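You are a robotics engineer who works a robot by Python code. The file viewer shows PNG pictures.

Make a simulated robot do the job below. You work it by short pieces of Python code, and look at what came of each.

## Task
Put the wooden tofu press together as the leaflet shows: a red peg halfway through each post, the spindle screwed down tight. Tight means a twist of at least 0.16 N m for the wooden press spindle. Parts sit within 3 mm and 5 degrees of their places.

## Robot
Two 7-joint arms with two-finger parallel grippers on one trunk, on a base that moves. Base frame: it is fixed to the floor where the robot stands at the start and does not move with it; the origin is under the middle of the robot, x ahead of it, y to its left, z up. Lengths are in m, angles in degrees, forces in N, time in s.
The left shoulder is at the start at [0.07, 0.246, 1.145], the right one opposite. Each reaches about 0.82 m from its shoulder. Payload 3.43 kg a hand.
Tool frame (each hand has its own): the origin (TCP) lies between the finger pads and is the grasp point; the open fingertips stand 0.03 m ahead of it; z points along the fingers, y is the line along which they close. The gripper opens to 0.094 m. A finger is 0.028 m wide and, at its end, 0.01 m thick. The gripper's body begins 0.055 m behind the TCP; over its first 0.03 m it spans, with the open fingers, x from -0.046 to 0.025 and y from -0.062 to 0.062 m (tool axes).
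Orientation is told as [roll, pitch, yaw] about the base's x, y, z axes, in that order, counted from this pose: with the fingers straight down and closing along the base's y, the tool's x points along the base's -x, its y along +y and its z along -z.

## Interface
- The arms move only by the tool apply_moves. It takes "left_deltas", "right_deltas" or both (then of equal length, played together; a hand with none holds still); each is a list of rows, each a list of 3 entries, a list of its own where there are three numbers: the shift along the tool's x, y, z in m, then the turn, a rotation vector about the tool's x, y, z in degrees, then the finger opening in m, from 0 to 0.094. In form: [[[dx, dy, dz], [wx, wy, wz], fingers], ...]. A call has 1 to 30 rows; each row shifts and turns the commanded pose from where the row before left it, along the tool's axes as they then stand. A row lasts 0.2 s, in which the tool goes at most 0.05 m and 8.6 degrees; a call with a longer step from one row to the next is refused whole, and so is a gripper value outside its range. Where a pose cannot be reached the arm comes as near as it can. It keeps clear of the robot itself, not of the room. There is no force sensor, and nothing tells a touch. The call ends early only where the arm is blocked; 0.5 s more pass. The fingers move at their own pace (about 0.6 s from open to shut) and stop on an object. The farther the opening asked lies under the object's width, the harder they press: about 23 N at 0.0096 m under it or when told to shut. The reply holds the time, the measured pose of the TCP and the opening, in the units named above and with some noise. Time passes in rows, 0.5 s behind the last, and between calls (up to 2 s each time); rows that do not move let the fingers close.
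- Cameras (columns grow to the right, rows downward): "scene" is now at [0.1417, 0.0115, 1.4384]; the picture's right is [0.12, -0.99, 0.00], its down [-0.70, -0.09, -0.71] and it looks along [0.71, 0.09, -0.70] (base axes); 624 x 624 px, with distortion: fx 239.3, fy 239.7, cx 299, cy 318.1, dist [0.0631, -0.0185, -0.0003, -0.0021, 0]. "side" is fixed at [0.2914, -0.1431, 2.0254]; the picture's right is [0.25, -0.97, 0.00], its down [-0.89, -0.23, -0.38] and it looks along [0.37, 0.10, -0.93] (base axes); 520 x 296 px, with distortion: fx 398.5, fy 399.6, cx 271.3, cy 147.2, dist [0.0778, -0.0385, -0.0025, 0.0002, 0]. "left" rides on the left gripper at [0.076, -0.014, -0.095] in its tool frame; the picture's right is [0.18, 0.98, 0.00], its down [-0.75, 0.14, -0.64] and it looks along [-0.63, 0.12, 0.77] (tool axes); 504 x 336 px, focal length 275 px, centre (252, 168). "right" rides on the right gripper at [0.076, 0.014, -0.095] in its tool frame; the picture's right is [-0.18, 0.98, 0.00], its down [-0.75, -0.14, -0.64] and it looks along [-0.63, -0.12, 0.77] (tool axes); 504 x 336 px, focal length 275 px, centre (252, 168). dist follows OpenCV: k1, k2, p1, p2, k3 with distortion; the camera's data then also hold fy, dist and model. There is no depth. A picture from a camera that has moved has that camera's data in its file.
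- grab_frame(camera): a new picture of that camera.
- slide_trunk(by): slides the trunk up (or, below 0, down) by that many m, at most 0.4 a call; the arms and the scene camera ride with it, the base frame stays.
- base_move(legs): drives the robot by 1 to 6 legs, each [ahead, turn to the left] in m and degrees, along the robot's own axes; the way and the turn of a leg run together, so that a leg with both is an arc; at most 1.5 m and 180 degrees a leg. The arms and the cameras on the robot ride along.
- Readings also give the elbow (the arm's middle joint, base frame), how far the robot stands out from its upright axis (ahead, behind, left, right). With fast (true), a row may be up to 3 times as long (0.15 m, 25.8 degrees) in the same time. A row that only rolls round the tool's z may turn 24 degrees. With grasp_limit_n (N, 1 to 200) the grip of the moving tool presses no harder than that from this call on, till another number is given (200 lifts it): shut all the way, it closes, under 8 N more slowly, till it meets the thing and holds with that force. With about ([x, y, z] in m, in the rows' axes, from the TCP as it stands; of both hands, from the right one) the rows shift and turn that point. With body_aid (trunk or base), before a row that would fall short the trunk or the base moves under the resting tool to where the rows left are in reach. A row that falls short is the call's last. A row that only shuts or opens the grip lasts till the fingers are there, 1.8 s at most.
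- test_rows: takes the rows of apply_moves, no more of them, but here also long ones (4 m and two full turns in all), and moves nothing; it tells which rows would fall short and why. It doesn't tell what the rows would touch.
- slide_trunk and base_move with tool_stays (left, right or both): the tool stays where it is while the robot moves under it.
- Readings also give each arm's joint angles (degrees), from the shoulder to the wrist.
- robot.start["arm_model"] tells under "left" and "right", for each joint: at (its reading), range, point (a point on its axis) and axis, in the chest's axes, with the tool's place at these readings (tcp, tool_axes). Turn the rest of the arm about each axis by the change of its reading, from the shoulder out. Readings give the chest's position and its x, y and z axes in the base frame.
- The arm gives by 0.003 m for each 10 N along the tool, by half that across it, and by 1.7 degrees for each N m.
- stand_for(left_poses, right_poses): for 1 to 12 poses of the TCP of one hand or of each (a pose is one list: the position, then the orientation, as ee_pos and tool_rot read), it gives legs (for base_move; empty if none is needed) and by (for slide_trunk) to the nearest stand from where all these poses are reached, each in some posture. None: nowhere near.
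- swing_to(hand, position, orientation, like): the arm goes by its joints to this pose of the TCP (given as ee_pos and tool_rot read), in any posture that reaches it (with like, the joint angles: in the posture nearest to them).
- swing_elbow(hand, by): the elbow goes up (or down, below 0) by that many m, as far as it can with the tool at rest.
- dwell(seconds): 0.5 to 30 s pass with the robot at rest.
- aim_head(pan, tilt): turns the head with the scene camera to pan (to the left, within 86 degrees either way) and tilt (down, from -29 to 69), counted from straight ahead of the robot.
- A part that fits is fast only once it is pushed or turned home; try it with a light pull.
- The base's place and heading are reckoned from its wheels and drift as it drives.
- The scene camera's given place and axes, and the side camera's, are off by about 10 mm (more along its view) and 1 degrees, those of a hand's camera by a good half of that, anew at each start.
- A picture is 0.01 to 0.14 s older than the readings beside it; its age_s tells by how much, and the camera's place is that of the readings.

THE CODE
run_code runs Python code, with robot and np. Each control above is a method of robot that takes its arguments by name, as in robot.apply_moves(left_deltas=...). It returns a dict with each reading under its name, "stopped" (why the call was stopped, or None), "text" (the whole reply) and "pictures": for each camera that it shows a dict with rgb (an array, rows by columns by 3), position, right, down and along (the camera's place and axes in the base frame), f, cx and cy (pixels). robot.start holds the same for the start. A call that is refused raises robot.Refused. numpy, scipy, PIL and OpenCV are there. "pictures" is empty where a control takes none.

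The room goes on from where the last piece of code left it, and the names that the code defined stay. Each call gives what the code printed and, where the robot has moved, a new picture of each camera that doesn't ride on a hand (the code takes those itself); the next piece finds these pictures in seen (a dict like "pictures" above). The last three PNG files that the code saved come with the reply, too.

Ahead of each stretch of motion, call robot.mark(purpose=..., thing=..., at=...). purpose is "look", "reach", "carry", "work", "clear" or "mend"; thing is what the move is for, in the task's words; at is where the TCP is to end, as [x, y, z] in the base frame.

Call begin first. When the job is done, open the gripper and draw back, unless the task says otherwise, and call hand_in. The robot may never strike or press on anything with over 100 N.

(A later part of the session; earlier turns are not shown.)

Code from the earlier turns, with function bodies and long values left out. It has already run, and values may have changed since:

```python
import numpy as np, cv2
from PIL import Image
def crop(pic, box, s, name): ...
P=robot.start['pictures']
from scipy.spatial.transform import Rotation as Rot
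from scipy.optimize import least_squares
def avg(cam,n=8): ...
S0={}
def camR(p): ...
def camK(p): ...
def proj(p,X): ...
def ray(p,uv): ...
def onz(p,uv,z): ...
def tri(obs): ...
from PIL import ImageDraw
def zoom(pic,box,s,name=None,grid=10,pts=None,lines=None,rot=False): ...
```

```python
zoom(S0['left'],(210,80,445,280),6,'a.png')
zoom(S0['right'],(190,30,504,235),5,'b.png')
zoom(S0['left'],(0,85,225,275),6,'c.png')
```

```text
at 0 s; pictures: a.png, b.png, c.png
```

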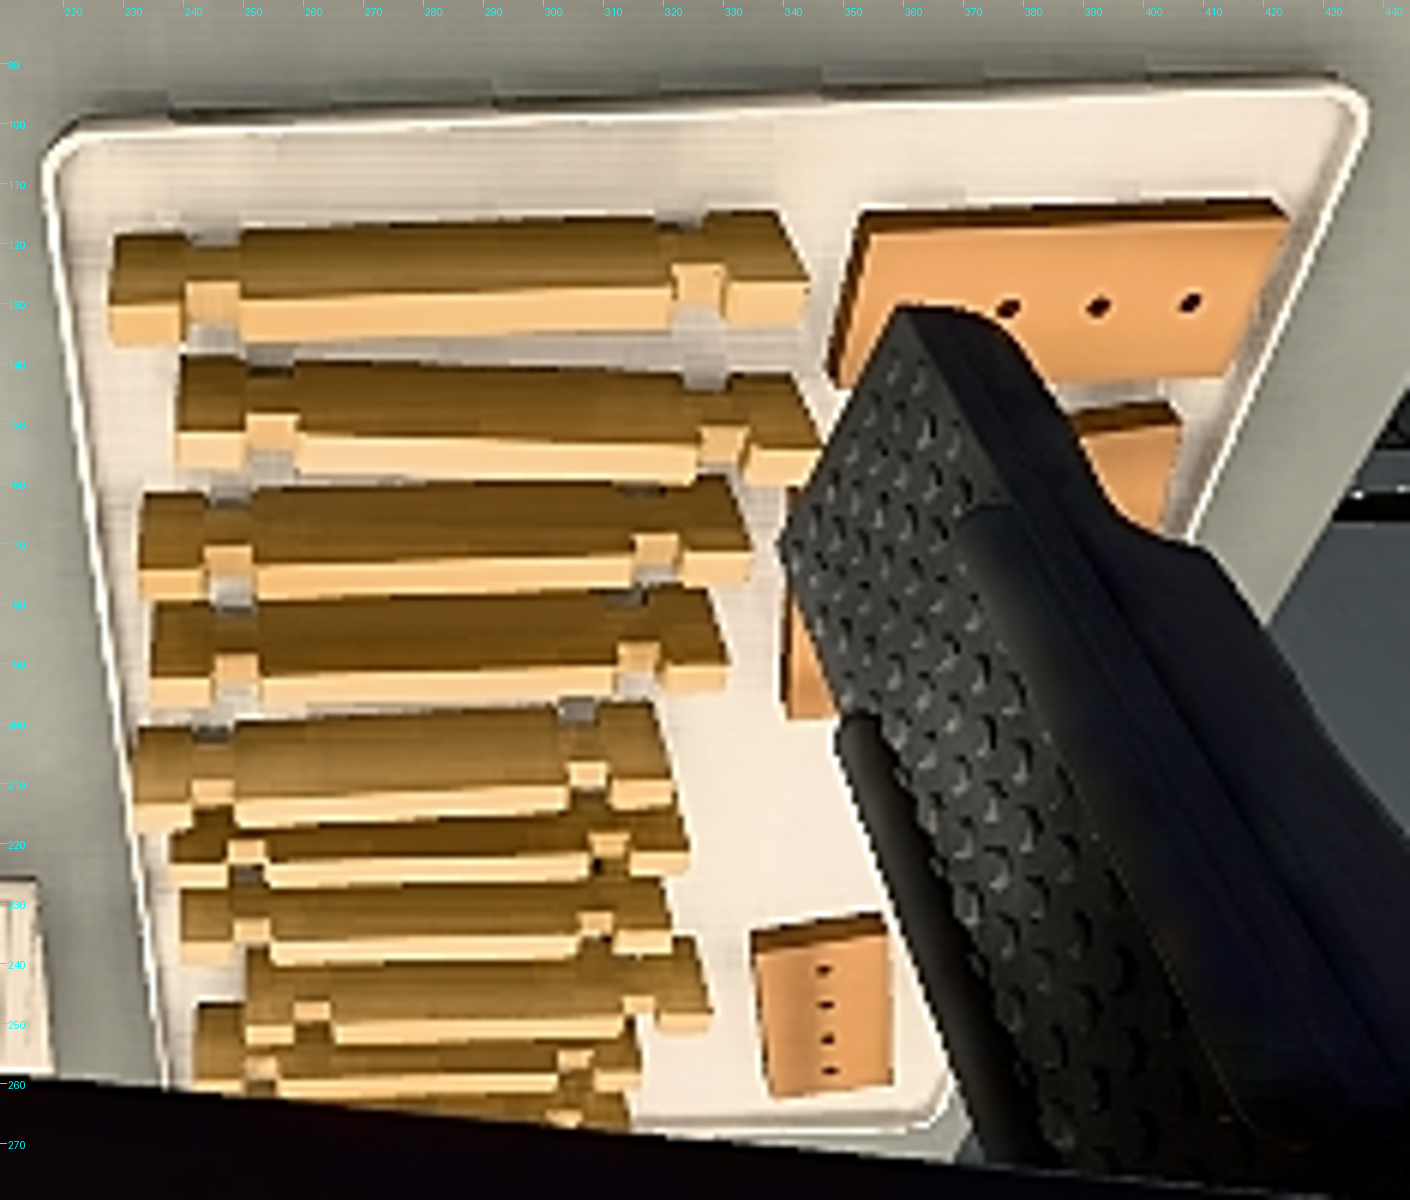

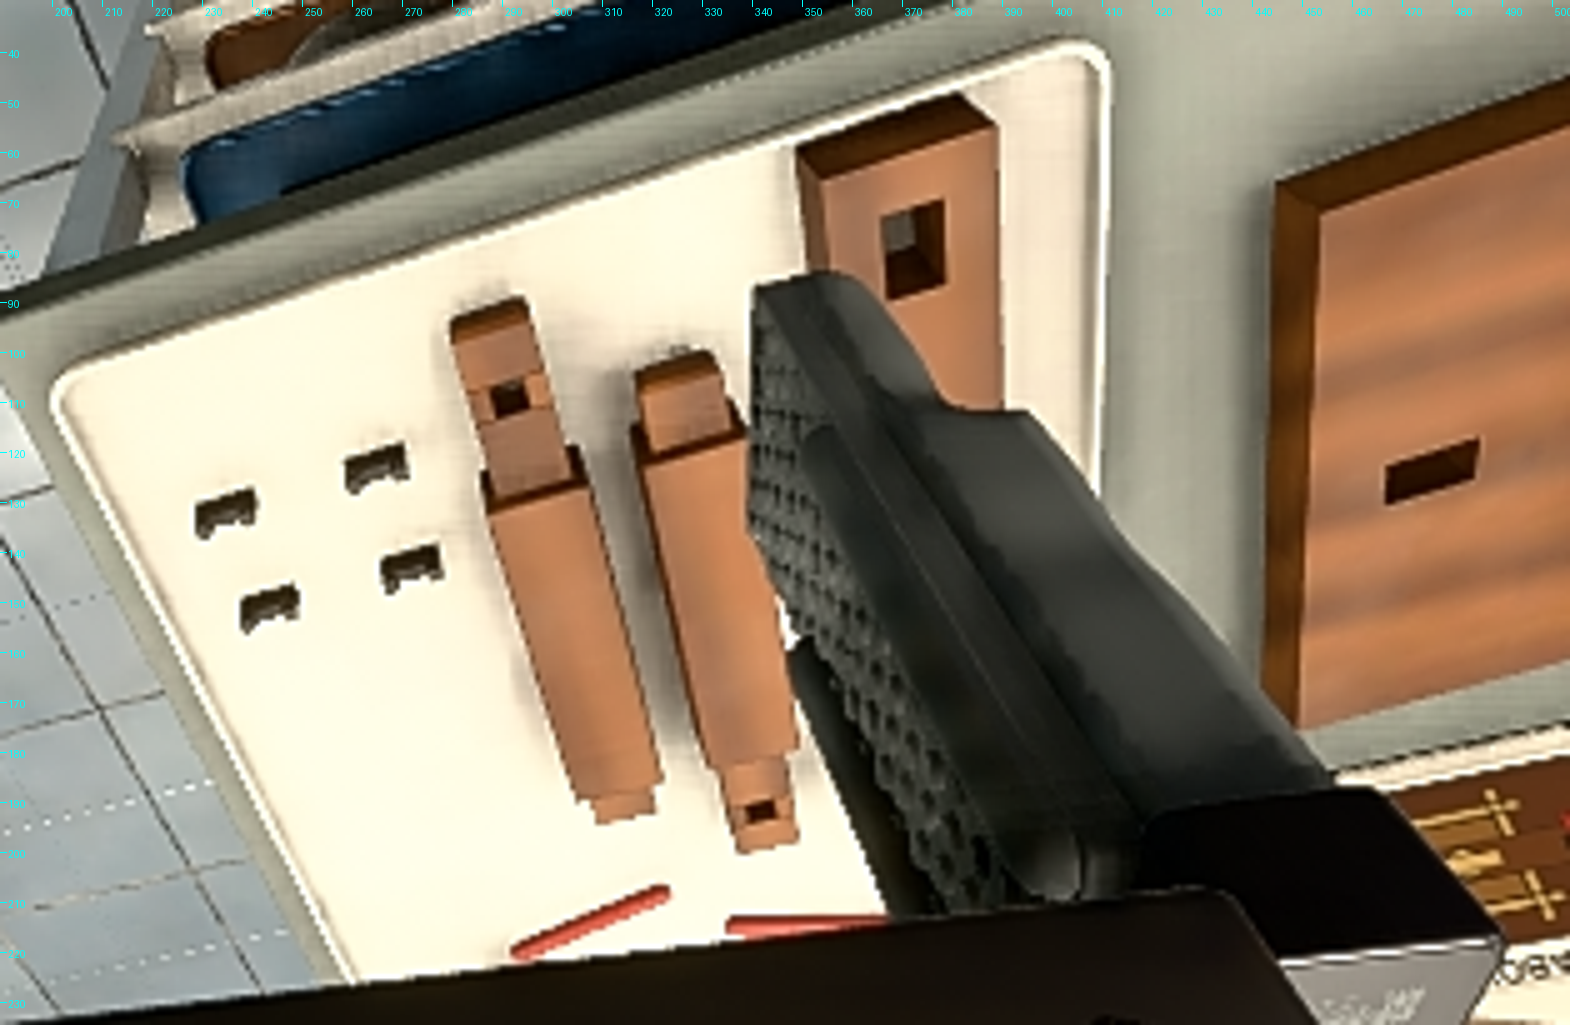

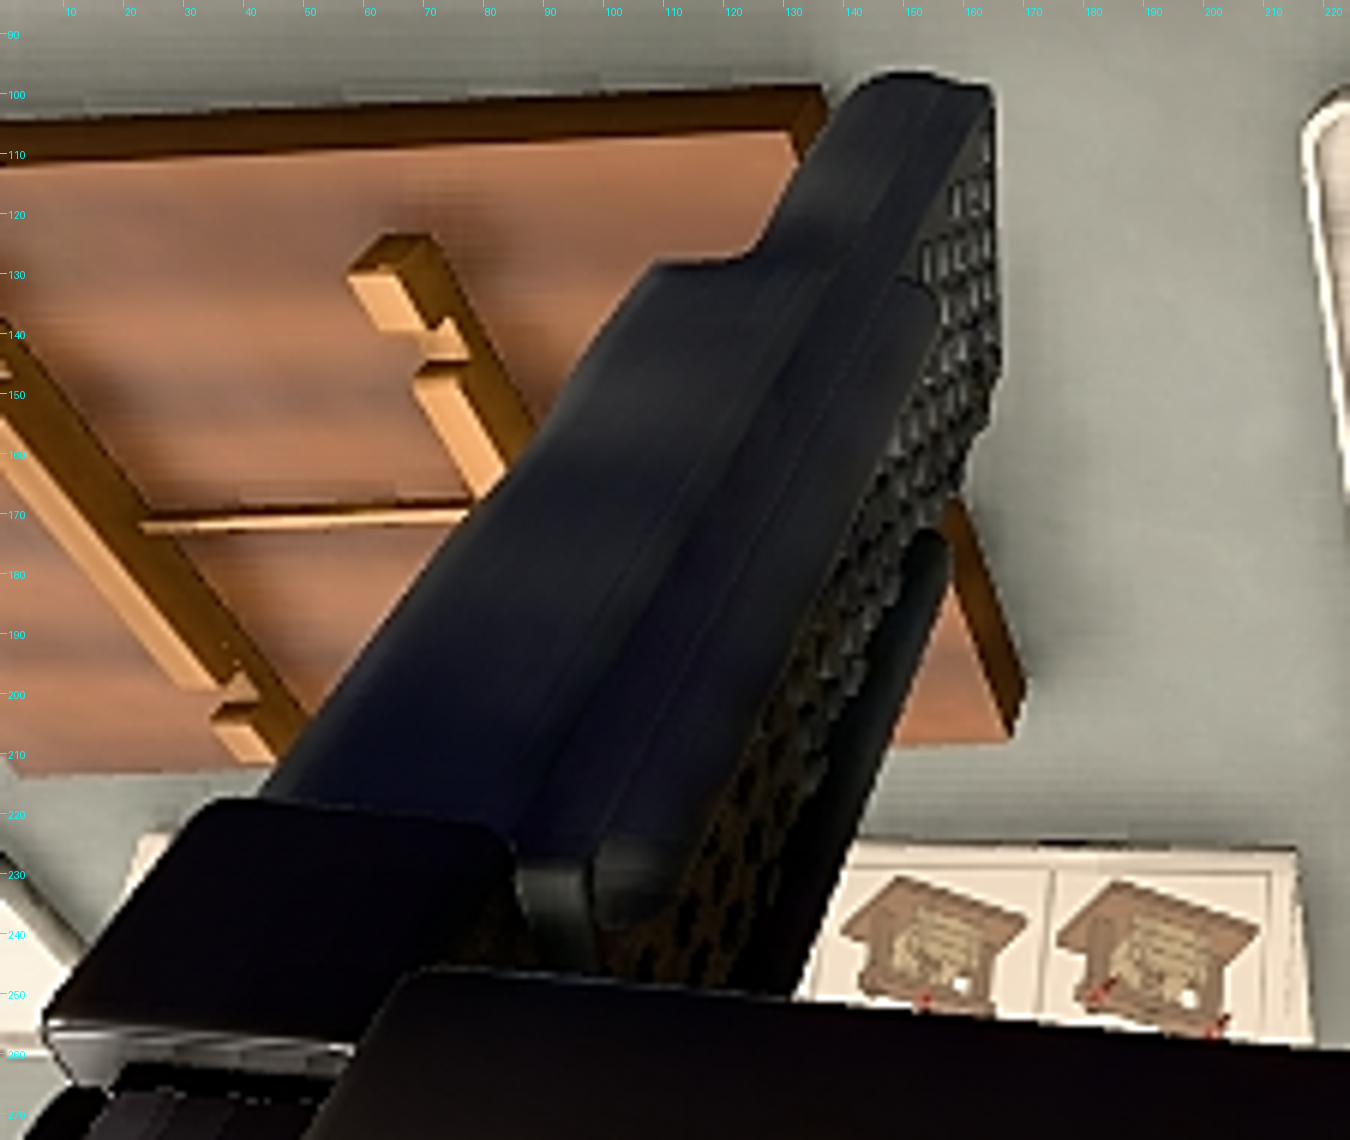

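```python
def Z(x0,y0,s): return lambda X,Y:(x0+X/s-.5,y0+Y/s-.5)
sb=Z(205,135,9); sa=Z(65,65,7); sc=Z(335,95,7)
ca=Z(285,305,9); cb=Z(390,260,7); cc=Z(120,270,8)
la=Z(210,80,6); lc=Z(0,85,6); rb=Z(190,30,5)
OB={
'bFL':{'side':sb(142,127),'scene':ca(96,152),'left':lc(1012,740)},
'bFR':{'side':sb(1073,156),'scene':ca(977,87),'left':lc(18,778),'right':rb(1298,728)},
'bNR':{'side':sb(1083,776),'scene':ca(1246,587),'right':rb(1320,213)},
'bNL':{'side':sb(92,738),'scene':ca(151,682),'left':lc(788,132)},
'mL':{'side':sb(225,424),'scene':ca(230,375)},
'mR':{'side':sb(971,453),'scene':ca(987,317),'right':rb(1432,471)},
'sLN':{'side':sb(404,668),'scene':ca(487,552),'left':lc(371,270)},
'sLF':{'side':sb(432,178),'scene':ca(391,137)},
'sRN':{'side':sb(776,686),'scene':ca(891,517)},
'sRF':{'side':sb(783,190),'scene':ca(728,114)},
'beamN':{'side':sc(203,985),'scene':cb(591,833),'right':rb(914,250)},
'beamF':{'side':sc(214,412),'scene':cb(297,356)},
'nut':{'side':sc(211,684),'scene':cb(424,558)},
'pAh':{'side':sc(366,494),'scene':cb(476,405),'right':rb(761,811)},
'pBh':{'side':sc(497,991),'scene':cb(904,812),'right':rb(510,398)},
'g1a':{'side':sc(241,268),'scene':cb(245,279)},
'g1b':{'side':sc(407,329),'scene':cb(418,305),'right':rb(727,925)},
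'g2a':{'side':sc(448,403),'scene':cb(486,350),'right':rb(669,891)},
'g2b':{'side':sc(622,377),'scene':cb(629,317),'right':rb(512,953)},
'r1':{'side':sc(602,863),'scene':cb(915,690),'right':rb(411,568)},
'r2':{'side':sc(733,878),'scene':cb(1052,689),'right':rb(270,608)},
'r3':{'side':sc(606,966),'scene':cb(988,787),'right':rb(377,467)},
'r4':{'side':sc(740,981),'scene':cb(1138,786),'right':rb(226,513)},
'fn1':{'scene':cc(217,839),'left':la(1190,302)},
'fn2':{'scene':cc(289,833),'left':la(1098,307)},
'fn3':{'scene':cc(363,827),'left':la(1008,308),'side':sa(205,887)},
'fn4':{'scene':cc(434,822),'side':sa(262,889)},
'ff1':{'side':sa(321,147),'left':la(829,1070)},
'ff2':{'side':sa(322,190),'left':la(827,1038)},
'ff3':{'side':sa(324,235),'left':la(825,1004)},
'ff4':{'side':sa(326,278),'left':la(823,969)},
'spA':{'side':sc(643,192),'scene':cb(634,87)},
'spB':{'side':sc(842,206),'scene':cb(837,82)},
'l1R':{'side':sa(745,943),'scene':cc(1042,780),'left':la(110,325)},
'l1L':{'side':sa(327,923),'scene':cc(515,827),'left':la(806,302)},
}
def adj(p,d):
    q=dict(p); R=camR(p)@Rot.from_rotvec(d[3:6]).as_matrix().T
    q['position']=p['position']+d[:3]; q['right'],q['down'],q['along']=R
    return q
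cams=['scene','side','left','right']
names=list(OB)
X0=np.array([tri([(S0[c],np.array(uv)) for c,uv in OB[n].items()])[0] for n in names])
def res(x):
    D=x[:24].reshape(4,6); X=x[24:].reshape(-1,3); out=[]
    C={c:adj(S0[c],D[i]) for i,c in enumerate(cams)}
    for n,Xn in zip(names,X):
        for c,uv in OB[n].items(): out+=list((proj(C[c],Xn)[0]-uv)/0.4)
    for i,c in enumerate(cams):
        s=1 if i<2 else .55
        out+=list(D[i,:3]/(.007*s))+list(D[i,3:]/np.radians(.7*s))
    zb=[X[names.index(n),2] for n in ['bFL','bFR','bNR','bNL','mL','mR']]
    out+=list((np.array(zb)-np.mean(zb))/.0005)
    zb=[X[names.index(n),2] for n in ['fn1','fn2','fn3','fn4','ff1','ff2','ff3','ff4']]
    out+=list((np.array(zb)-np.mean(zb))/.0005)
    return np.array(out)
s=least_squares(res,np.r_[np.zeros(24),X0.ravel()],loss='soft_l1')
D=s.x[:24].reshape(4,6); X=s.x[24:].reshape(-1,3)
np.set_printoptions(precision=4,suppress=True,linewidth=160)
print(np.c_[D[:,:3]*1000,np.degrees(D[:,3:])])
C0={c:adj(S0[c],D[i]) for i,c in enumerate(cams)}
PT=dict(zip(names,X))
for n in names: print(n,PT[n],[np.round(proj(C0[c],PT[n])[0]-uv,1) for c,uv in OB[n].items()])
```

```text
[[ 21.1086   6.5015 -20.1101   1.0938   0.3394   0.7744]
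 [ -0.9885  -4.0074  16.0963  -0.7156   0.1341   0.0616]
 [ -0.9105  -2.1189  -3.0324   0.5869   0.0313  -0.3852]
 [ -0.8476   1.5872   3.1548   0.1192  -0.1486   0.1788]]
bFL [0.7132 0.1198 0.8463] [array([0.1, 0.1]), array([-0.2,  0. ]), array([-0.1,  0.1])]
bFR [ 0.7872 -0.2051  0.8463] [array([0. , 0.5]), array([-0. , -0.1]), array([ 0., -0.]), array([0. , 0.2])]
bNR [ 0.5728 -0.2539  0.8463] [array([ 0.2, -0.1]), array([-0. ,  0.2]), array([0., 0.])]
bNL [0.499  0.0699 0.8463] [array([-0. ,  0.1]), array([ 0. , -0.5]), array([-0. , -0.1])]
mL [0.6152 0.0589 0.8463] [array([0.1, 0. ]), array([-0.1,  0. ])]
mR [ 0.6721 -0.193   0.8464] [array([-0.1, -0.1]), array([-0.1, -0. ]), array([-0.1, -0.1])]
sLN [ 0.544  -0.0267  0.8646] [array([0.1, 0.3]), array([ 0. , -0.2]), array([ 0.1, -0. ])]
sLF [0.7139 0.0116 0.8668] [array([0.1, 0.1]), array([-0.1, -0. ])]
sRN [ 0.5707 -0.147   0.8658] [array([-0.1, -0.1]), array([0.1, 0. ])]
sRF [ 0.7422 -0.1083  0.8646] [array([0.1, 0.1]), array([-0.1, -0.1])]
beamN [ 0.5597 -0.3719  0.8519] [array([ 0.2, -0.2]), array([-0.,  0.]), array([ 0. , -0.1])]
beamF [ 0.8165 -0.333   0.8498] [array([-0., -0.]), array([0., 0.])]
nut [ 0.6889 -0.3525  0.8525] [array([-0.1, -0.1]), array([0.1, 0.1])]
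pAh [ 0.7974 -0.4079  0.8439] [array([0.3, 0.1]), array([-0.2,  0.1]), array([0.1, 0. ])]
pBh [ 0.5912 -0.4924  0.8431] [array([-0.1, -0.1]), array([ 0.1, -0. ]), array([-0. , -0.1])]
g1a [ 0.9034 -0.3366  0.825 ] [array([-0., -0.]), array([0.1, 0. ])]
g1b [ 0.8916 -0.4167  0.8249] [array([-0.2,  0.2]), array([-0.1,  0. ]), array([-0.1,  0.2])]
g2a [ 0.863  -0.4418  0.8228] [array([ 0.2, -0.5]), array([ 0.2, -0.1]), array([ 0.2, -0.5])]
g2b [ 0.8946 -0.5167  0.8236] [array([-0.1, -0.1]), array([0.1, 0.1]), array([-0.,  0.])]
r1 [ 0.66   -0.5332  0.8316] [array([0.2, 0.2]), array([-0.1,  0.1]), array([0.1, 0.1])]
r2 [ 0.6696 -0.5879  0.8295] [array([-0. , -0.1]), array([0. , 0.1]), array([-0.,  0.])]
r3 [ 0.6165 -0.5393  0.8303] [array([-0.1,  0.1]), array([-0.,  0.]), array([-0. ,  0.1])]
r4 [ 0.6256 -0.5949  0.8294] [array([-0.1,  0. ]), array([-0. , -0.1]), array([-0.1, -0. ])]
fn1 [0.4728 0.5009 0.8333] [array([-0.2,  0.2]), array([-0.1,  0.1])]
fn2 [0.4783 0.4772 0.8333] [array([0.1, 0. ]), array([0.1, 0. ])]
fn3 [0.483  0.4533 0.8333] [array([-0. ,  0.2]), array([0. , 0.1]), array([0.1, 0. ])]
fn4 [0.4882 0.43   0.8333] [array([ 0.1, -0. ]), array([-0.1,  0. ])]
ff1 [0.8418 0.5531 0.8333] [array([-0.,  0.]), array([-0.,  0.])]
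ff2 [0.8198 0.5431 0.8333] [array([0.1, 0. ]), array([0., 0.])]
ff3 [0.7973 0.5327 0.8333] [array([ 0., -0.]), array([ 0., -0.])]
ff4 [0.7757 0.5228 0.8333] [array([-0.,  0.]), array([-0.,  0.])]
spA [ 0.9304 -0.4806  0.934 ] [array([-0.4, -0.5]), array([0.6, 0.3])]
spB [ 0.939  -0.5642  0.9388] [array([0.3, 0.6]), array([-0.5, -0.4])]
l1R [0.514  0.2142 0.8575] [array([-0.9, -0.2]), array([0.3, 0.1]), array([-0.1, -0. ])]
l1L [0.4776 0.3867 0.8562] [array([-0.1, -0. ]), array([ 0. , -0.3]), array([-0. , -0.2])]
at 0 s; pictures: none, as the robot has not moved
```

```python
zoom(S0['scene'],(80,380,620,624),3,'a.png',grid=20)
zoom(S0['side'],(0,180,520,296),3,'b.png',grid=20)
def ortho(p,z,xr,yr,res=0.001,yaw=0,org=(0,0)):
    us=np.arange(xr[1],xr[0],-res); vs=np.arange(yr[1],yr[0],-res)
    U,V=np.meshgrid(us,vs,indexing='ij')
    c,s=np.cos(np.radians(yaw)),np.sin(np.radians(yaw))
    X=np.c_[(org[0]+c*U-s*V).ravel(),(org[1]+s*U+c*V).ravel(),np.full(U.size,z)]
    uv=proj(p,X).astype(np.float32)
    behind=((X-p['position'])@camR(p)[2])<0.01
    uv[behind]=-100
    uv=uv.reshape(U.shape+(2,))
    return cv2.remap(p['rgb'],uv[...,0],uv[...,1],cv2.INTER_CUBIC)
def orthoshow(p,z,xr,yr,res,yaw=0,org=(0,0),name=None,step=0.05,lines=None):
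    im=Image.fromarray(ortho(p,z,xr,yr,res,yaw,org)); d=ImageDraw.Draw(im)
    for u in np.arange(np.ceil(xr[0]/step),xr[1]/step)*step:
        Y=(xr[1]-u)/res; d.line([(0,Y),(8,Y)],fill=(0,255,255)); d.text((10,Y-5),'%.3f'%u,fill=(0,255,255))
    for v in np.arange(np.ceil(yr[0]/step),yr[1]/step)*step:
        X=(yr[1]-v)/res; d.line([(X,0),(X,8)],fill=(0,255,255)); d.text((X-12,10),'%.3f'%v,fill=(0,255,255))
    if lines is not None:
        for a,b in lines: d.line([((yr[1]-q[1])/res,(xr[1]-q[0])/res) for q in (a,b)],fill=(0,255,0))
    if name: im.save(name)
    return im
d=PT['mL']-PT['mR']; print(np.degrees(np.arctan2(-d[0],d[1])),np.linalg.norm(d),(PT['mL']+PT['mR'])/2)
orthoshow(C0['side'],0.826,(0.3,1.05),(-0.9,0.55),0.001,yaw=12.8,name='c.png')
```

```text
12.729832133200787 0.2581552941825067 [ 0.6437 -0.067   0.8464]
at 0 s; pictures: a.png, b.png, c.png
```

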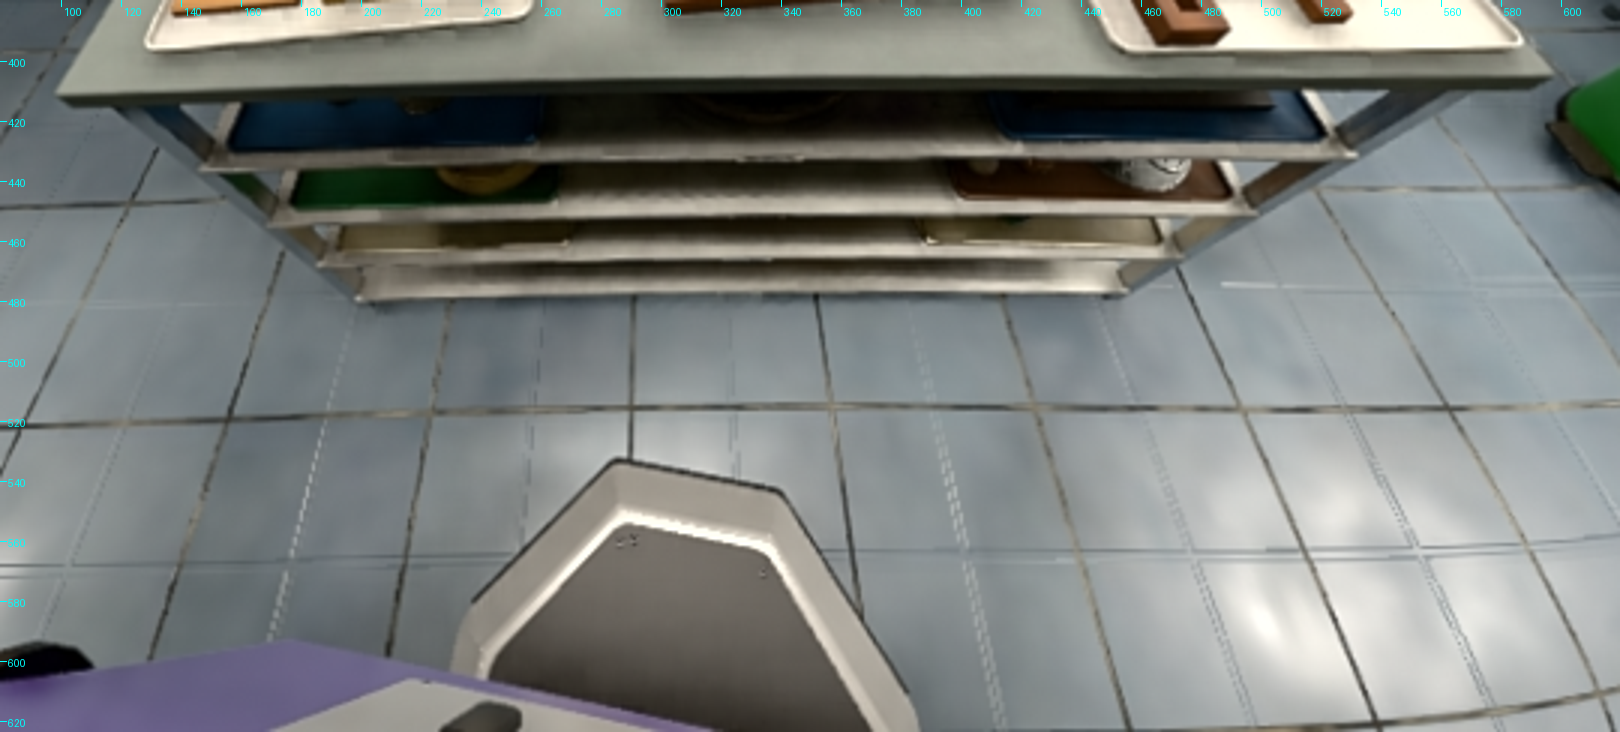

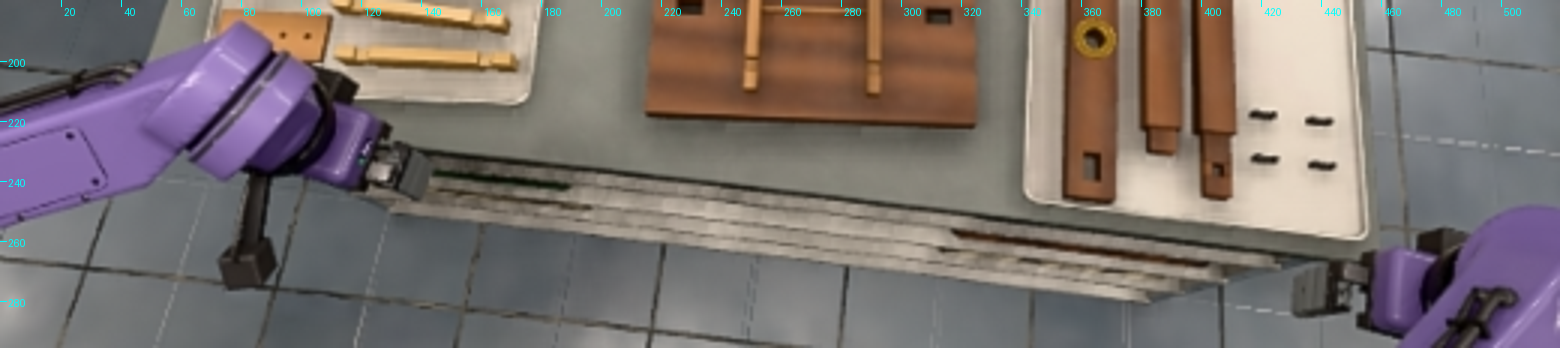

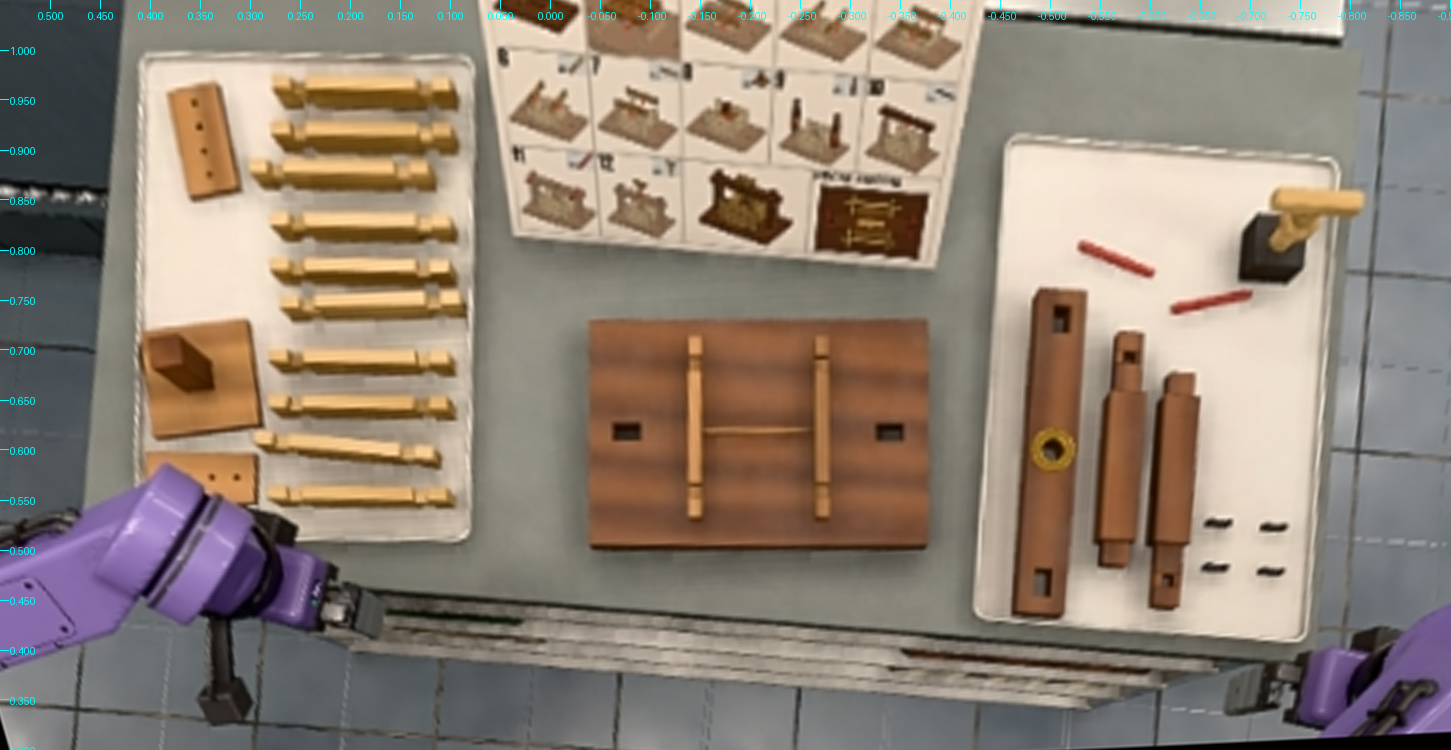

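```python
za=Z(80,380,3)
print('table corners',onz(C0['scene'],[za(57,94),za(1552,74)],0.822))
for z in [0.05,0.1,0.15]:
    print('low shelf',z,onz(C0['scene'],[za(357,301),za(1127,295)],z))
for z in [0.1,0.2,0.3]:
    print('base',z,onz(C0['scene'],[za(618,458),za(779,488),za(472,601),za(909,693),za(450,675),za(920,730)],z)[:,:2].round(3).tolist())
AM=robot.start['arm_model']
def fk(hand,q,full=False):
    m=AM[hand]; T=np.eye(4); pts=[]; axs=[]
    for i in range(7):
        a=np.array(m['axis'][i]); a=a/np.linalg.norm(a); p=np.array(m['point'][i])
        pts.append(T[:3,:3]@p+T[:3,3]); axs.append(T[:3,:3]@a)
        R=Rot.from_rotvec(a*np.radians(q[i]-m['at'][i])).as_matrix()
        Ti=np.eye(4); Ti[:3,:3]=R; Ti[:3,3]=p-R@p
        T=T@Ti
    pos=T[:3,:3]@np.array(m['tcp'])+T[:3,3]
    Rm=T[:3,:3]@np.array(m['tool_axes']).T
    return (pos,Rm,np.array(pts),np.array(axs)) if full else (pos,Rm)
R0=np.diag([-1.,1,-1])
def rpy2R(r): return Rot.from_euler('xyz',r,degrees=True).as_matrix()@R0
def R2rpy(R): return Rot.from_matrix(R@R0.T).as_euler('xyz',degrees=True)
def ik(hand,pos,R,q0,iters=60):
    rg=np.array(AM[hand]['range']); q=np.array(q0,float)
    for it in range(iters):
        p,Rm,pts,axs=fk(hand,q,True)
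        e=np.r_[pos-p,0.3*Rot.from_matrix(R@Rm.T).as_rotvec()]
        if np.linalg.norm(e)<2e-4: break
        J=np.vstack([np.cross(axs,p-pts).T,0.3*axs.T])
        w=np.ones(7)
        for k in range(3):
            Jw=J*w
            dq=w*(Jw.T@np.linalg.solve(Jw@Jw.T+1e-4*np.eye(6),e))
            dq=np.degrees(dq); mx=np.abs(dq).max()
            if mx>12: dq*=12/mx
            bad=((q+dq<rg[:,0]+2)&(dq<0))|((q+dq>rg[:,1]-2)&(dq>0))
            if not bad.any(): break
            w[bad]=0
        q=np.clip(q+dq,rg[:,0]+1,rg[:,1]-1)
    return q,np.linalg.norm(e)
for h in ['left','right']:
    p,Rm,pts,axs=fk(h,AM[h]['at'],True)
    print(h,np.linalg.norm(pts[3]-pts[1]),np.linalg.norm(pts[5]-pts[3]),np.linalg.norm(p-pts[5]))
    q=list(AM[h]['at']); 
    for e in [2,10,20,30,40,60,144]:
        q[3]=e; p,Rm,pts,axs=fk(h,q,True); print(e,round(np.linalg.norm(pts[5]-pts[1]),3),end='; ')
    print()
r=robot.stand_for(left_poses=[[0.89,0.39,0.86,0,0,100],[0.81,0.54,0.855,0,0,20],[0.48,0.465,0.855,0,0,100],[0.5,0.3,0.86,0,0,100],[0.66,-0.13,0.9,0,0,13],[0.70,-0.05,0.9,0,0,100]])
print(r['text'])
```

```text
table corners [[ 0.3684  0.566   0.822 ]
 [ 0.5455 -0.6545  0.822 ]]
low shelf 0.05 [[ 0.3818  0.5587  0.05  ]
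 [ 0.5547 -0.6436  0.05  ]]
low shelf 0.1 [[ 0.3738  0.5389  0.1   ]
 [ 0.5404 -0.6195  0.1   ]]
low shelf 0.15 [[ 0.3658  0.5192  0.15  ]
 [ 0.526  -0.5953  0.15  ]]
base 0.1 [[0.252, 0.11], [0.253, -0.105], [0.104, 0.263], [0.105, -0.254], [0.046, 0.27], [0.079, -0.264]]
base 0.2 [[0.245, 0.103], [0.246, -0.095], [0.109, 0.245], [0.109, -0.234], [0.054, 0.251], [0.086, -0.243]]
base 0.3 [[0.238, 0.096], [0.239, -0.086], [0.113, 0.226], [0.113, -0.213], [0.063, 0.232], [0.092, -0.221]]
left 0.29106696823926964 0.3358710020230981 0.19
2 0.625; 10 0.627; 20 0.625; 30 0.618; 40 0.607; 60 0.571; 144 0.253; 
right 0.29107873505290627 0.3357846631399356 0.19000005263157166
2 0.625; 10 0.627; 20 0.625; 30 0.618; 40 0.607; 60 0.571; 144 0.253; 
legs: None
by: None
at 0 s; pictures: scene, side
```

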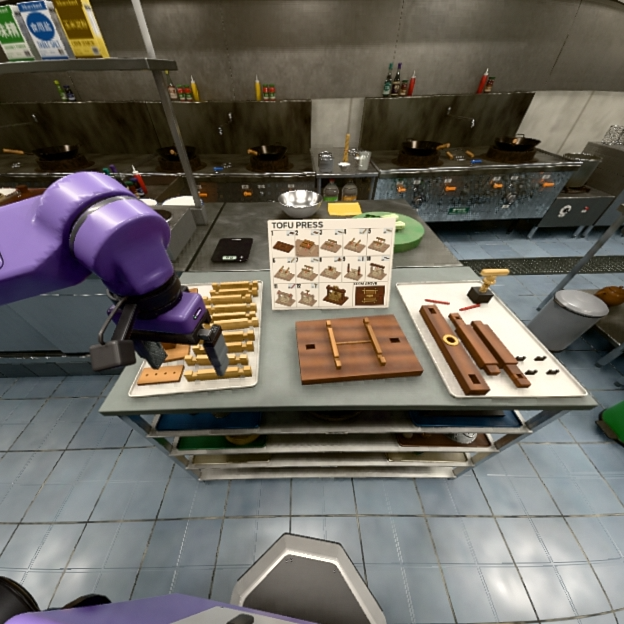

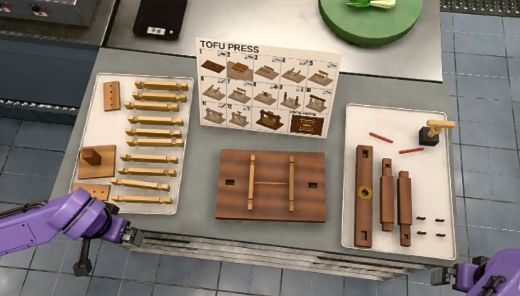

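```python
def rz(a):
    return Rot.from_euler('z',a,degrees=True).as_matrix()
# log top-face end points from the side view
ends=[((327,923),(745,943)),((319,803),(729,853)),((367,729),(773,745)),((386,636),(788,656)),((430,530),(826,531)),((423,455),(810,468)),((437,365),(824,386)),((414,266),(793,283)),((471,199),(847,216)),((488,118),(858,138))]
LOG0=[]
for a,b in ends:
    A,B=onz(C0['side'],[sa(*a),sa(*b)],0.857); d=A-B
    LOG0.append(((A+B)/2,np.degrees(np.arctan2(-d[0],d[1]))))
    print(((A+B)/2),round(np.linalg.norm(d),4),round(LOG0[-1][1],1), rz(-8.3)@((A+B)/2))
fol=onz(C0['side'],[sa(117,574),sa(355,560),sa(346,775),sa(92,795)],0.833); print(fol,fol.mean(0))
BC=np.array([0.6437,-0.067,0.8464]); BY=12.75
tg=[np.r_[l[0][:2],0.86] for l in LOG0]+[np.array([0.4806,0.4653,0.856]),np.array([0.8087,0.538,0.856]),np.r_[fol.mean(0)[:2],0.9]]
pl=[BC+rz(BY)@np.array(o) for o in [(0.06,0,0.05),(-0.06,0,0.05),(0,0.06,0.1),(0,-0.06,0.1),(0,-0.06,0.05)]]
best=[]
for hrel in [-20,-30,-37,-44,-52,-60]:
    hull=np.array([[0.252,0.11],[0.104,0.263],[0.046,0.272],[0.252,-0.11],[-0.2,0.2]])
    ext=(hull@rz(hrel)[:2,:2].T)[:,0].max()
    t0=0.446-ext-0.035
    for w0 in np.arange(-0.2,0.25,0.02):
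        o=rz(8.3)@np.array([t0,w0,0])
        for zs in [1.1,1.145,1.2,1.25]:
            sh=o+rz(8.3+hrel)@np.array([0.07,0.246,zs])
            ds=[np.linalg.norm(p+[0,0,0.19+dz]-sh) for p in tg+pl for dz in (0,0.06)]
            best.append((min(min(ds)-0.253,0.627-max(ds)),hrel,round(t0,3),round(w0,2),zs,round(min(ds),3),round(max(ds),3)))
best.sort(reverse=True)
for b in best[:15]: print(b)
```

```text
[0.4958 0.2987 0.857 ] 0.1783 11.9 [0.5337 0.224  0.857 ]
[0.5383 0.3214 0.857 ] 0.1802 7.6 [0.579  0.2403 0.857 ]
[0.5826 0.3175 0.857 ] 0.1778 12.5 [0.6223 0.2301 0.857 ]
[0.6247 0.3261 0.857 ] 0.1787 12.0 [0.6653 0.2325 0.857 ]
[0.6822 0.3287 0.857 ] 0.178 15.0 [0.7225 0.2267 0.857 ]
[0.7131 0.3461 0.857 ] 0.1763 13.1 [0.7556 0.2395 0.857 ]
[0.756  0.3556 0.857 ] 0.1791 11.9 [0.7994 0.2428 0.857 ]
[0.8024 0.3865 0.857 ] 0.1774 12.6 [0.8497 0.2667 0.857 ]
[0.8431 0.3742 0.857 ] 0.1781 12.6 [0.8882 0.2486 0.857 ]
[0.8858 0.383  0.857 ] 0.1776 12.1 [0.9318 0.2512 0.857 ]
[[0.6095 0.5527 0.833 ]
 [0.6438 0.4529 0.833 ]
 [0.5463 0.4158 0.833 ]
 [0.5094 0.5184 0.833 ]] [0.5772 0.485  0.833 ]
(np.float64(-0.003137377264379848), -37, np.float64(0.144), np.float64(0.16), 1.25, np.float64(0.25), np.float64(0.626))
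(np.float64(-0.005121336609096194), -30, np.float64(0.138), np.float64(0.14), 1.2, np.float64(0.249), np.float64(0.632))
(np.float64(-0.006471584867498659), -60, np.float64(0.131), np.float64(0.02), 1.25, np.float64(0.252), np.float64(0.633))
(np.float64(-0.006918094783318285), -52, np.float64(0.14), np.float64(-0.0), 1.25, np.float64(0.246), np.float64(0.628))
(np.float64(-0.007082189064662625), -37, np.float64(0.144), np.float64(-0.02), 1.25, np.float64(0.25), np.float64(0.634))
(np.float64(-0.007103292790364035), -44, np.float64(0.153), np.float64(-0.04), 1.25, np.float64(0.252), np.float64(0.634))
(np.float64(-0.008095023047288596), -52, np.float64(0.14), np.float64(-0.06), 1.1, np.float64(0.245), np.float64(0.631))
(np.float64(-0.008656216702765618), -52, np.float64(0.14), np.float64(-0.04), 1.2, np.float64(0.247), np.float64(0.636))
(np.float64(-0.009330973327994152), -52, np.float64(0.14), np.float64(-0.06), 1.145, np.float64(0.247), np.float64(0.636))
(np.float64(-0.009654774212092626), -37, np.float64(0.144), np.float64(0.14), 1.25, np.float64(0.243), np.float64(0.619))
(np.float64(-0.00986242654027944), -37, np.float64(0.144), np.float64(-0.0), 1.25, np.float64(0.243), np.float64(0.625))
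(np.float64(-0.010319185337052339), -60, np.float64(0.131), np.float64(-0.04), 1.1, np.float64(0.254), np.float64(0.637))
(np.float64(-0.010386921034464813), -44, np.float64(0.153), np.float64(-0.1), 1.1, np.float64(0.252), np.float64(0.637))
(np.float64(-0.010807370180840131), -30, np.float64(0.138), np.float64(0.12), 1.2, np.float64(0.242), np.float64(0.63))
(np.float64(-0.01155393113975589), -44, np.float64(0.153), np.float64(-0.02), 1.25, np.float64(0.241), np.float64(0.624))
at 0 s; pictures: none, as the robot has not moved
```

```python
robot.mark(purpose='reach',thing='floor board',at=[0.575,-0.04,1.119])
r=robot.base_move(legs=[[0.07,8],[0.092,-44]])
print(r['text'])
ST=r
S1={}
for c in ['scene','side','left','right']:
    S1[c],_=avg(c,8)
zoom(S1['left'],(0,0,504,336),3,'a.png',grid=20)
```

```text
clock: 3.5
left_ee_pos: [0.5828, -0.0443, 1.1209]
left_tool_rot: [0.0, 0.0, -35.2]
left_opening: 0.094
left_joint angles: [141.7, 64.1, 66.5, 126.6, 80.7, 119.3, -160.7]
left_elbow: [0.5864, 0.2876, 1.2548]
right_ee_pos: [0.2188, -0.709, 1.1454]
right_tool_rot: [0.0, 0.0, -35.2]
right_opening: 0.0941
right_joint angles: [159.3, 11.8, -37.3, 82.3, 29.7, -88.4, -13.8]
right_elbow: [0.1316, -0.3883, 1.3972]
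trunk travel left (down, up): [-0.725, 0.115]
robot x, y, heading: [0.16, -0.0169, -35.2]
stands out: [0.496, 0.272, 0.566, 0.595]
chest position: [0.1609, -0.0181, 1.1453]
chest axes: [[0.8168, -0.577, -0.0004], [0.577, 0.8168, 0.0005], [0.0, -0.0006, 1.0]]
head pan, tilt: [7.2, 44.7]
at 3 s; pictures: scene, side, a.png
```

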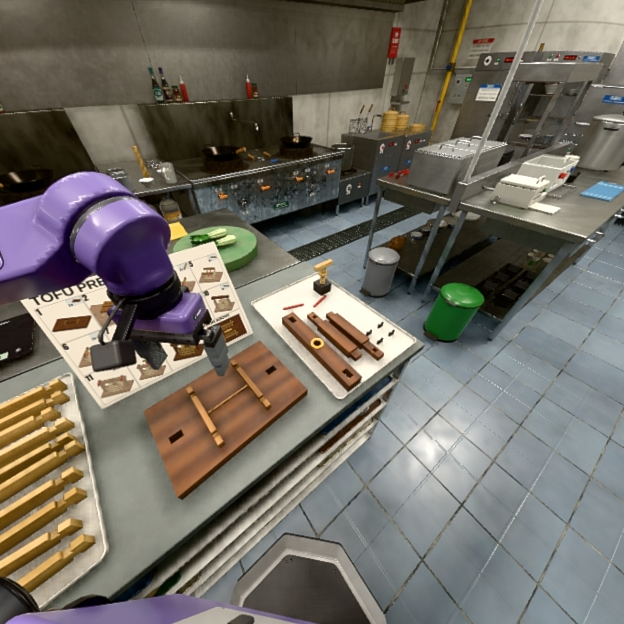

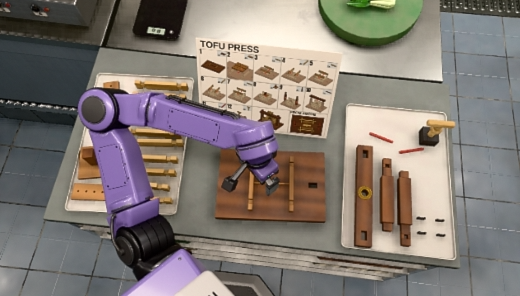

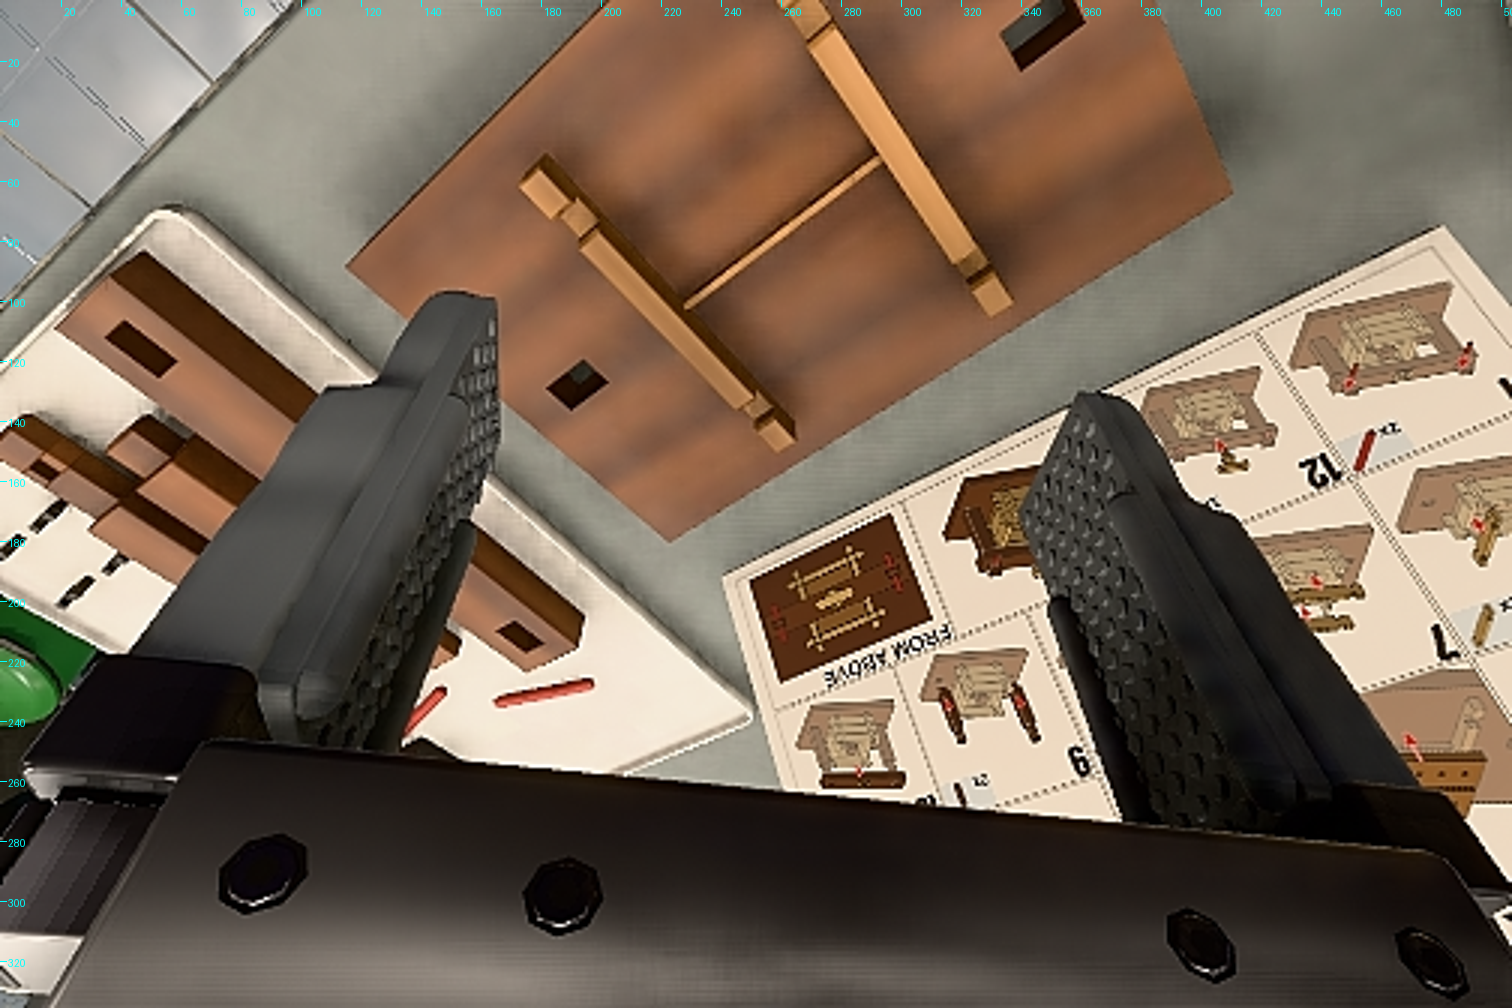

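```python
print(robot.grab_frame(camera='left').keys())
def tcp_from_cam(p,hand):
    sg=1 if hand=='left' else -1
    Rc=MOUNT[hand][1]; R=camR(p).T@Rc
    return p['position']-R@MOUNT[hand][0],R
MOUNT={}
for h in ['left','right']:
    p=P[h]; R=rpy2R(robot.start[h+'_tool_rot'])
    print(h,camR(p)@R, R.T@(p['position']-np.array(robot.start[h+'_ee_pos'])))
    p=S1[h]; R=rpy2R(ST[h+'_tool_rot'])
    print(h,camR(p)@R, R.T@(p['position']-np.array(ST[h+'_ee_pos'])))
print(S1['left']['position'],S1['left']['along'])
for i in range(3):
    r=robot.dwell(seconds=0.5)
    p=robot.grab_frame(camera='left')['pictures']['left']
    print(r['left_ee_pos'],r['left_tool_rot'],r['left_joint angles'],r['chest position'],r['robot x, y, heading'],p['position'],p['along'],p['right'])
```

```text
dict_keys(['stopped', 'text', 'taken', 'pictures'])
left [[ 0.1822  0.9833  0.0013]
 [-0.754   0.1406 -0.6417]
 [-0.6311  0.1159  0.767 ]] [ 0.078  -0.0129 -0.0958]
left [[ 0.1825  0.9832  0.0006]
 [-0.7543  0.1404 -0.6413]
 [-0.6306  0.1166  0.7673]] [ 0.0774 -0.0143 -0.0953]
right [[-0.1843  0.9829  0.0014]
 [-0.755  -0.1407 -0.6404]
 [-0.6293 -0.1191  0.768 ]] [ 0.0748  0.013  -0.0953]
right [[-0.1859  0.9826  0.0007]
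 [-0.7531 -0.142  -0.6424]
 [-0.6311 -0.12    0.7664]] [ 0.0763  0.0135 -0.0946]
[ 0.5113 -0.0114  1.2162] [ 0.5825 -0.2682 -0.7673]
[0.5829, -0.0439, 1.1209] [0.0, 0.0, -35.2] [141.7, 64.1, 66.5, 126.6, 80.7, 119.3, -160.7] [0.1609, -0.0178, 1.1453] [0.16, -0.0169, -35.2] [ 0.5113 -0.0111  1.2162] [ 0.5825 -0.2684 -0.7672] [ 0.4174  0.9087 -0.001 ]
[0.5829, -0.0438, 1.1209] [0.0, 0.0, -35.2] [141.7, 64.1, 66.5, 126.6, 80.7, 119.3, -160.7] [0.1609, -0.0176, 1.1453] [0.16, -0.0169, -35.2] [ 0.5113 -0.0109  1.2162] [ 0.5825 -0.2685 -0.7672] [ 0.4174  0.9087 -0.001 ]
[0.5829, -0.0438, 1.1209] [0.0, 0.0, -35.2] [141.7, 64.1, 66.5, 126.6, 80.7, 119.3, -160.7] [0.1609, -0.0176, 1.1453] [0.16, -0.0169, -35.2] [ 0.5113 -0.0109  1.2162] [ 0.5825 -0.2686 -0.7671] [ 0.4175  0.9086 -0.0011]
at 5 s; pictures: scene, side
```

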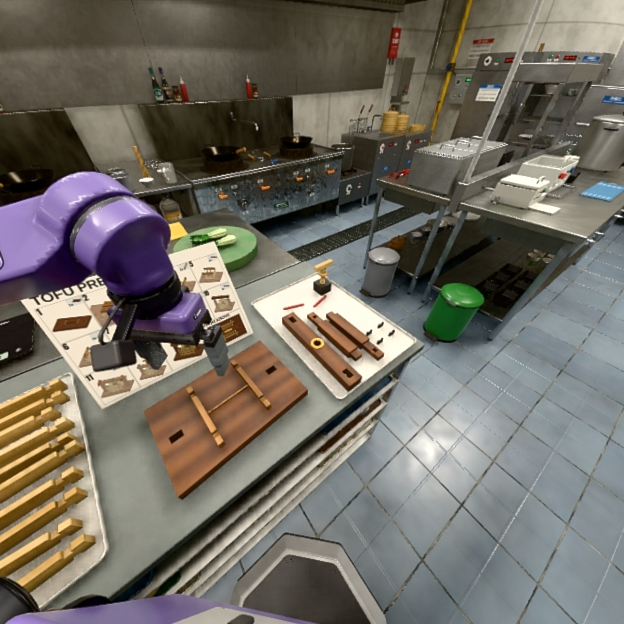

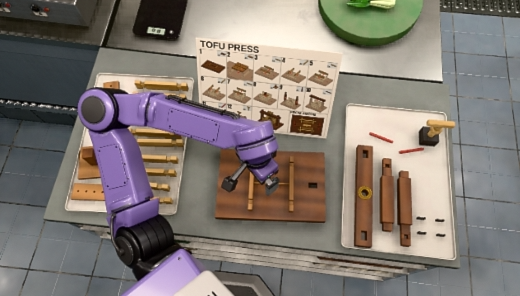

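```python
S1={}
for c in ['scene','side','left','right']:
    S1[c],_=avg(c,8)
    print(c,S0[c]['position'],S1[c]['position'],np.degrees((Rot.from_matrix(camR(S1[c]).T@camR(S0[c]))).as_rotvec()))
Rr=camR(S1['scene']).T@camR(S0['scene'])
for c in ['scene','left','right']:
    print(c,S1[c]['position']-Rr@S0[c]['position'])
ST=r
for h in ['left','right']:
    print(h,np.array(ST[h+'_ee_pos'])-Rr@np.array(robot.start[h+'_ee_pos']))
print(np.array(ST['chest position'])-Rr@np.array(robot.start['chest position']))
im=S1['left']['rgb']
zoom(S1['left'],(230,70,504,290),5,'a.png',grid=0,rot=True)
zoom(S1['left'],(160,0,350,160),8,'b.png',grid=10)
zoom(S1['scene'],(0,230,270,420),5,'c.png',grid=0)
```

```text
scene [0.1417 0.0115 1.4384] [ 0.2826 -0.0889  1.4384] [  0.0013   0.0014 -35.2363]
side [ 0.2914 -0.1431  2.0254] [ 0.2914 -0.1431  2.0254] [0. 0. 0.]
left [0.2839 0.209  1.2148] [ 0.5113 -0.0109  1.2162] [  0.0127   0.0138 -35.2747]
right [ 0.3712 -0.5187  1.2409] [ 0.1655 -0.6539  1.2427] [  0.0252  -0.0936 -35.2742]
scene [ 0.1602 -0.0165  0.    ]
left [ 0.1588 -0.0178  0.0014]
right [ 0.1616 -0.016   0.0018]
left [ 0.1592 -0.0163  0.0019]
right [ 0.1611 -0.0167  0.    ]
[ 0.1604 -0.0172  0.001 ]
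at 5 s; pictures: a.png, b.png, c.png
```

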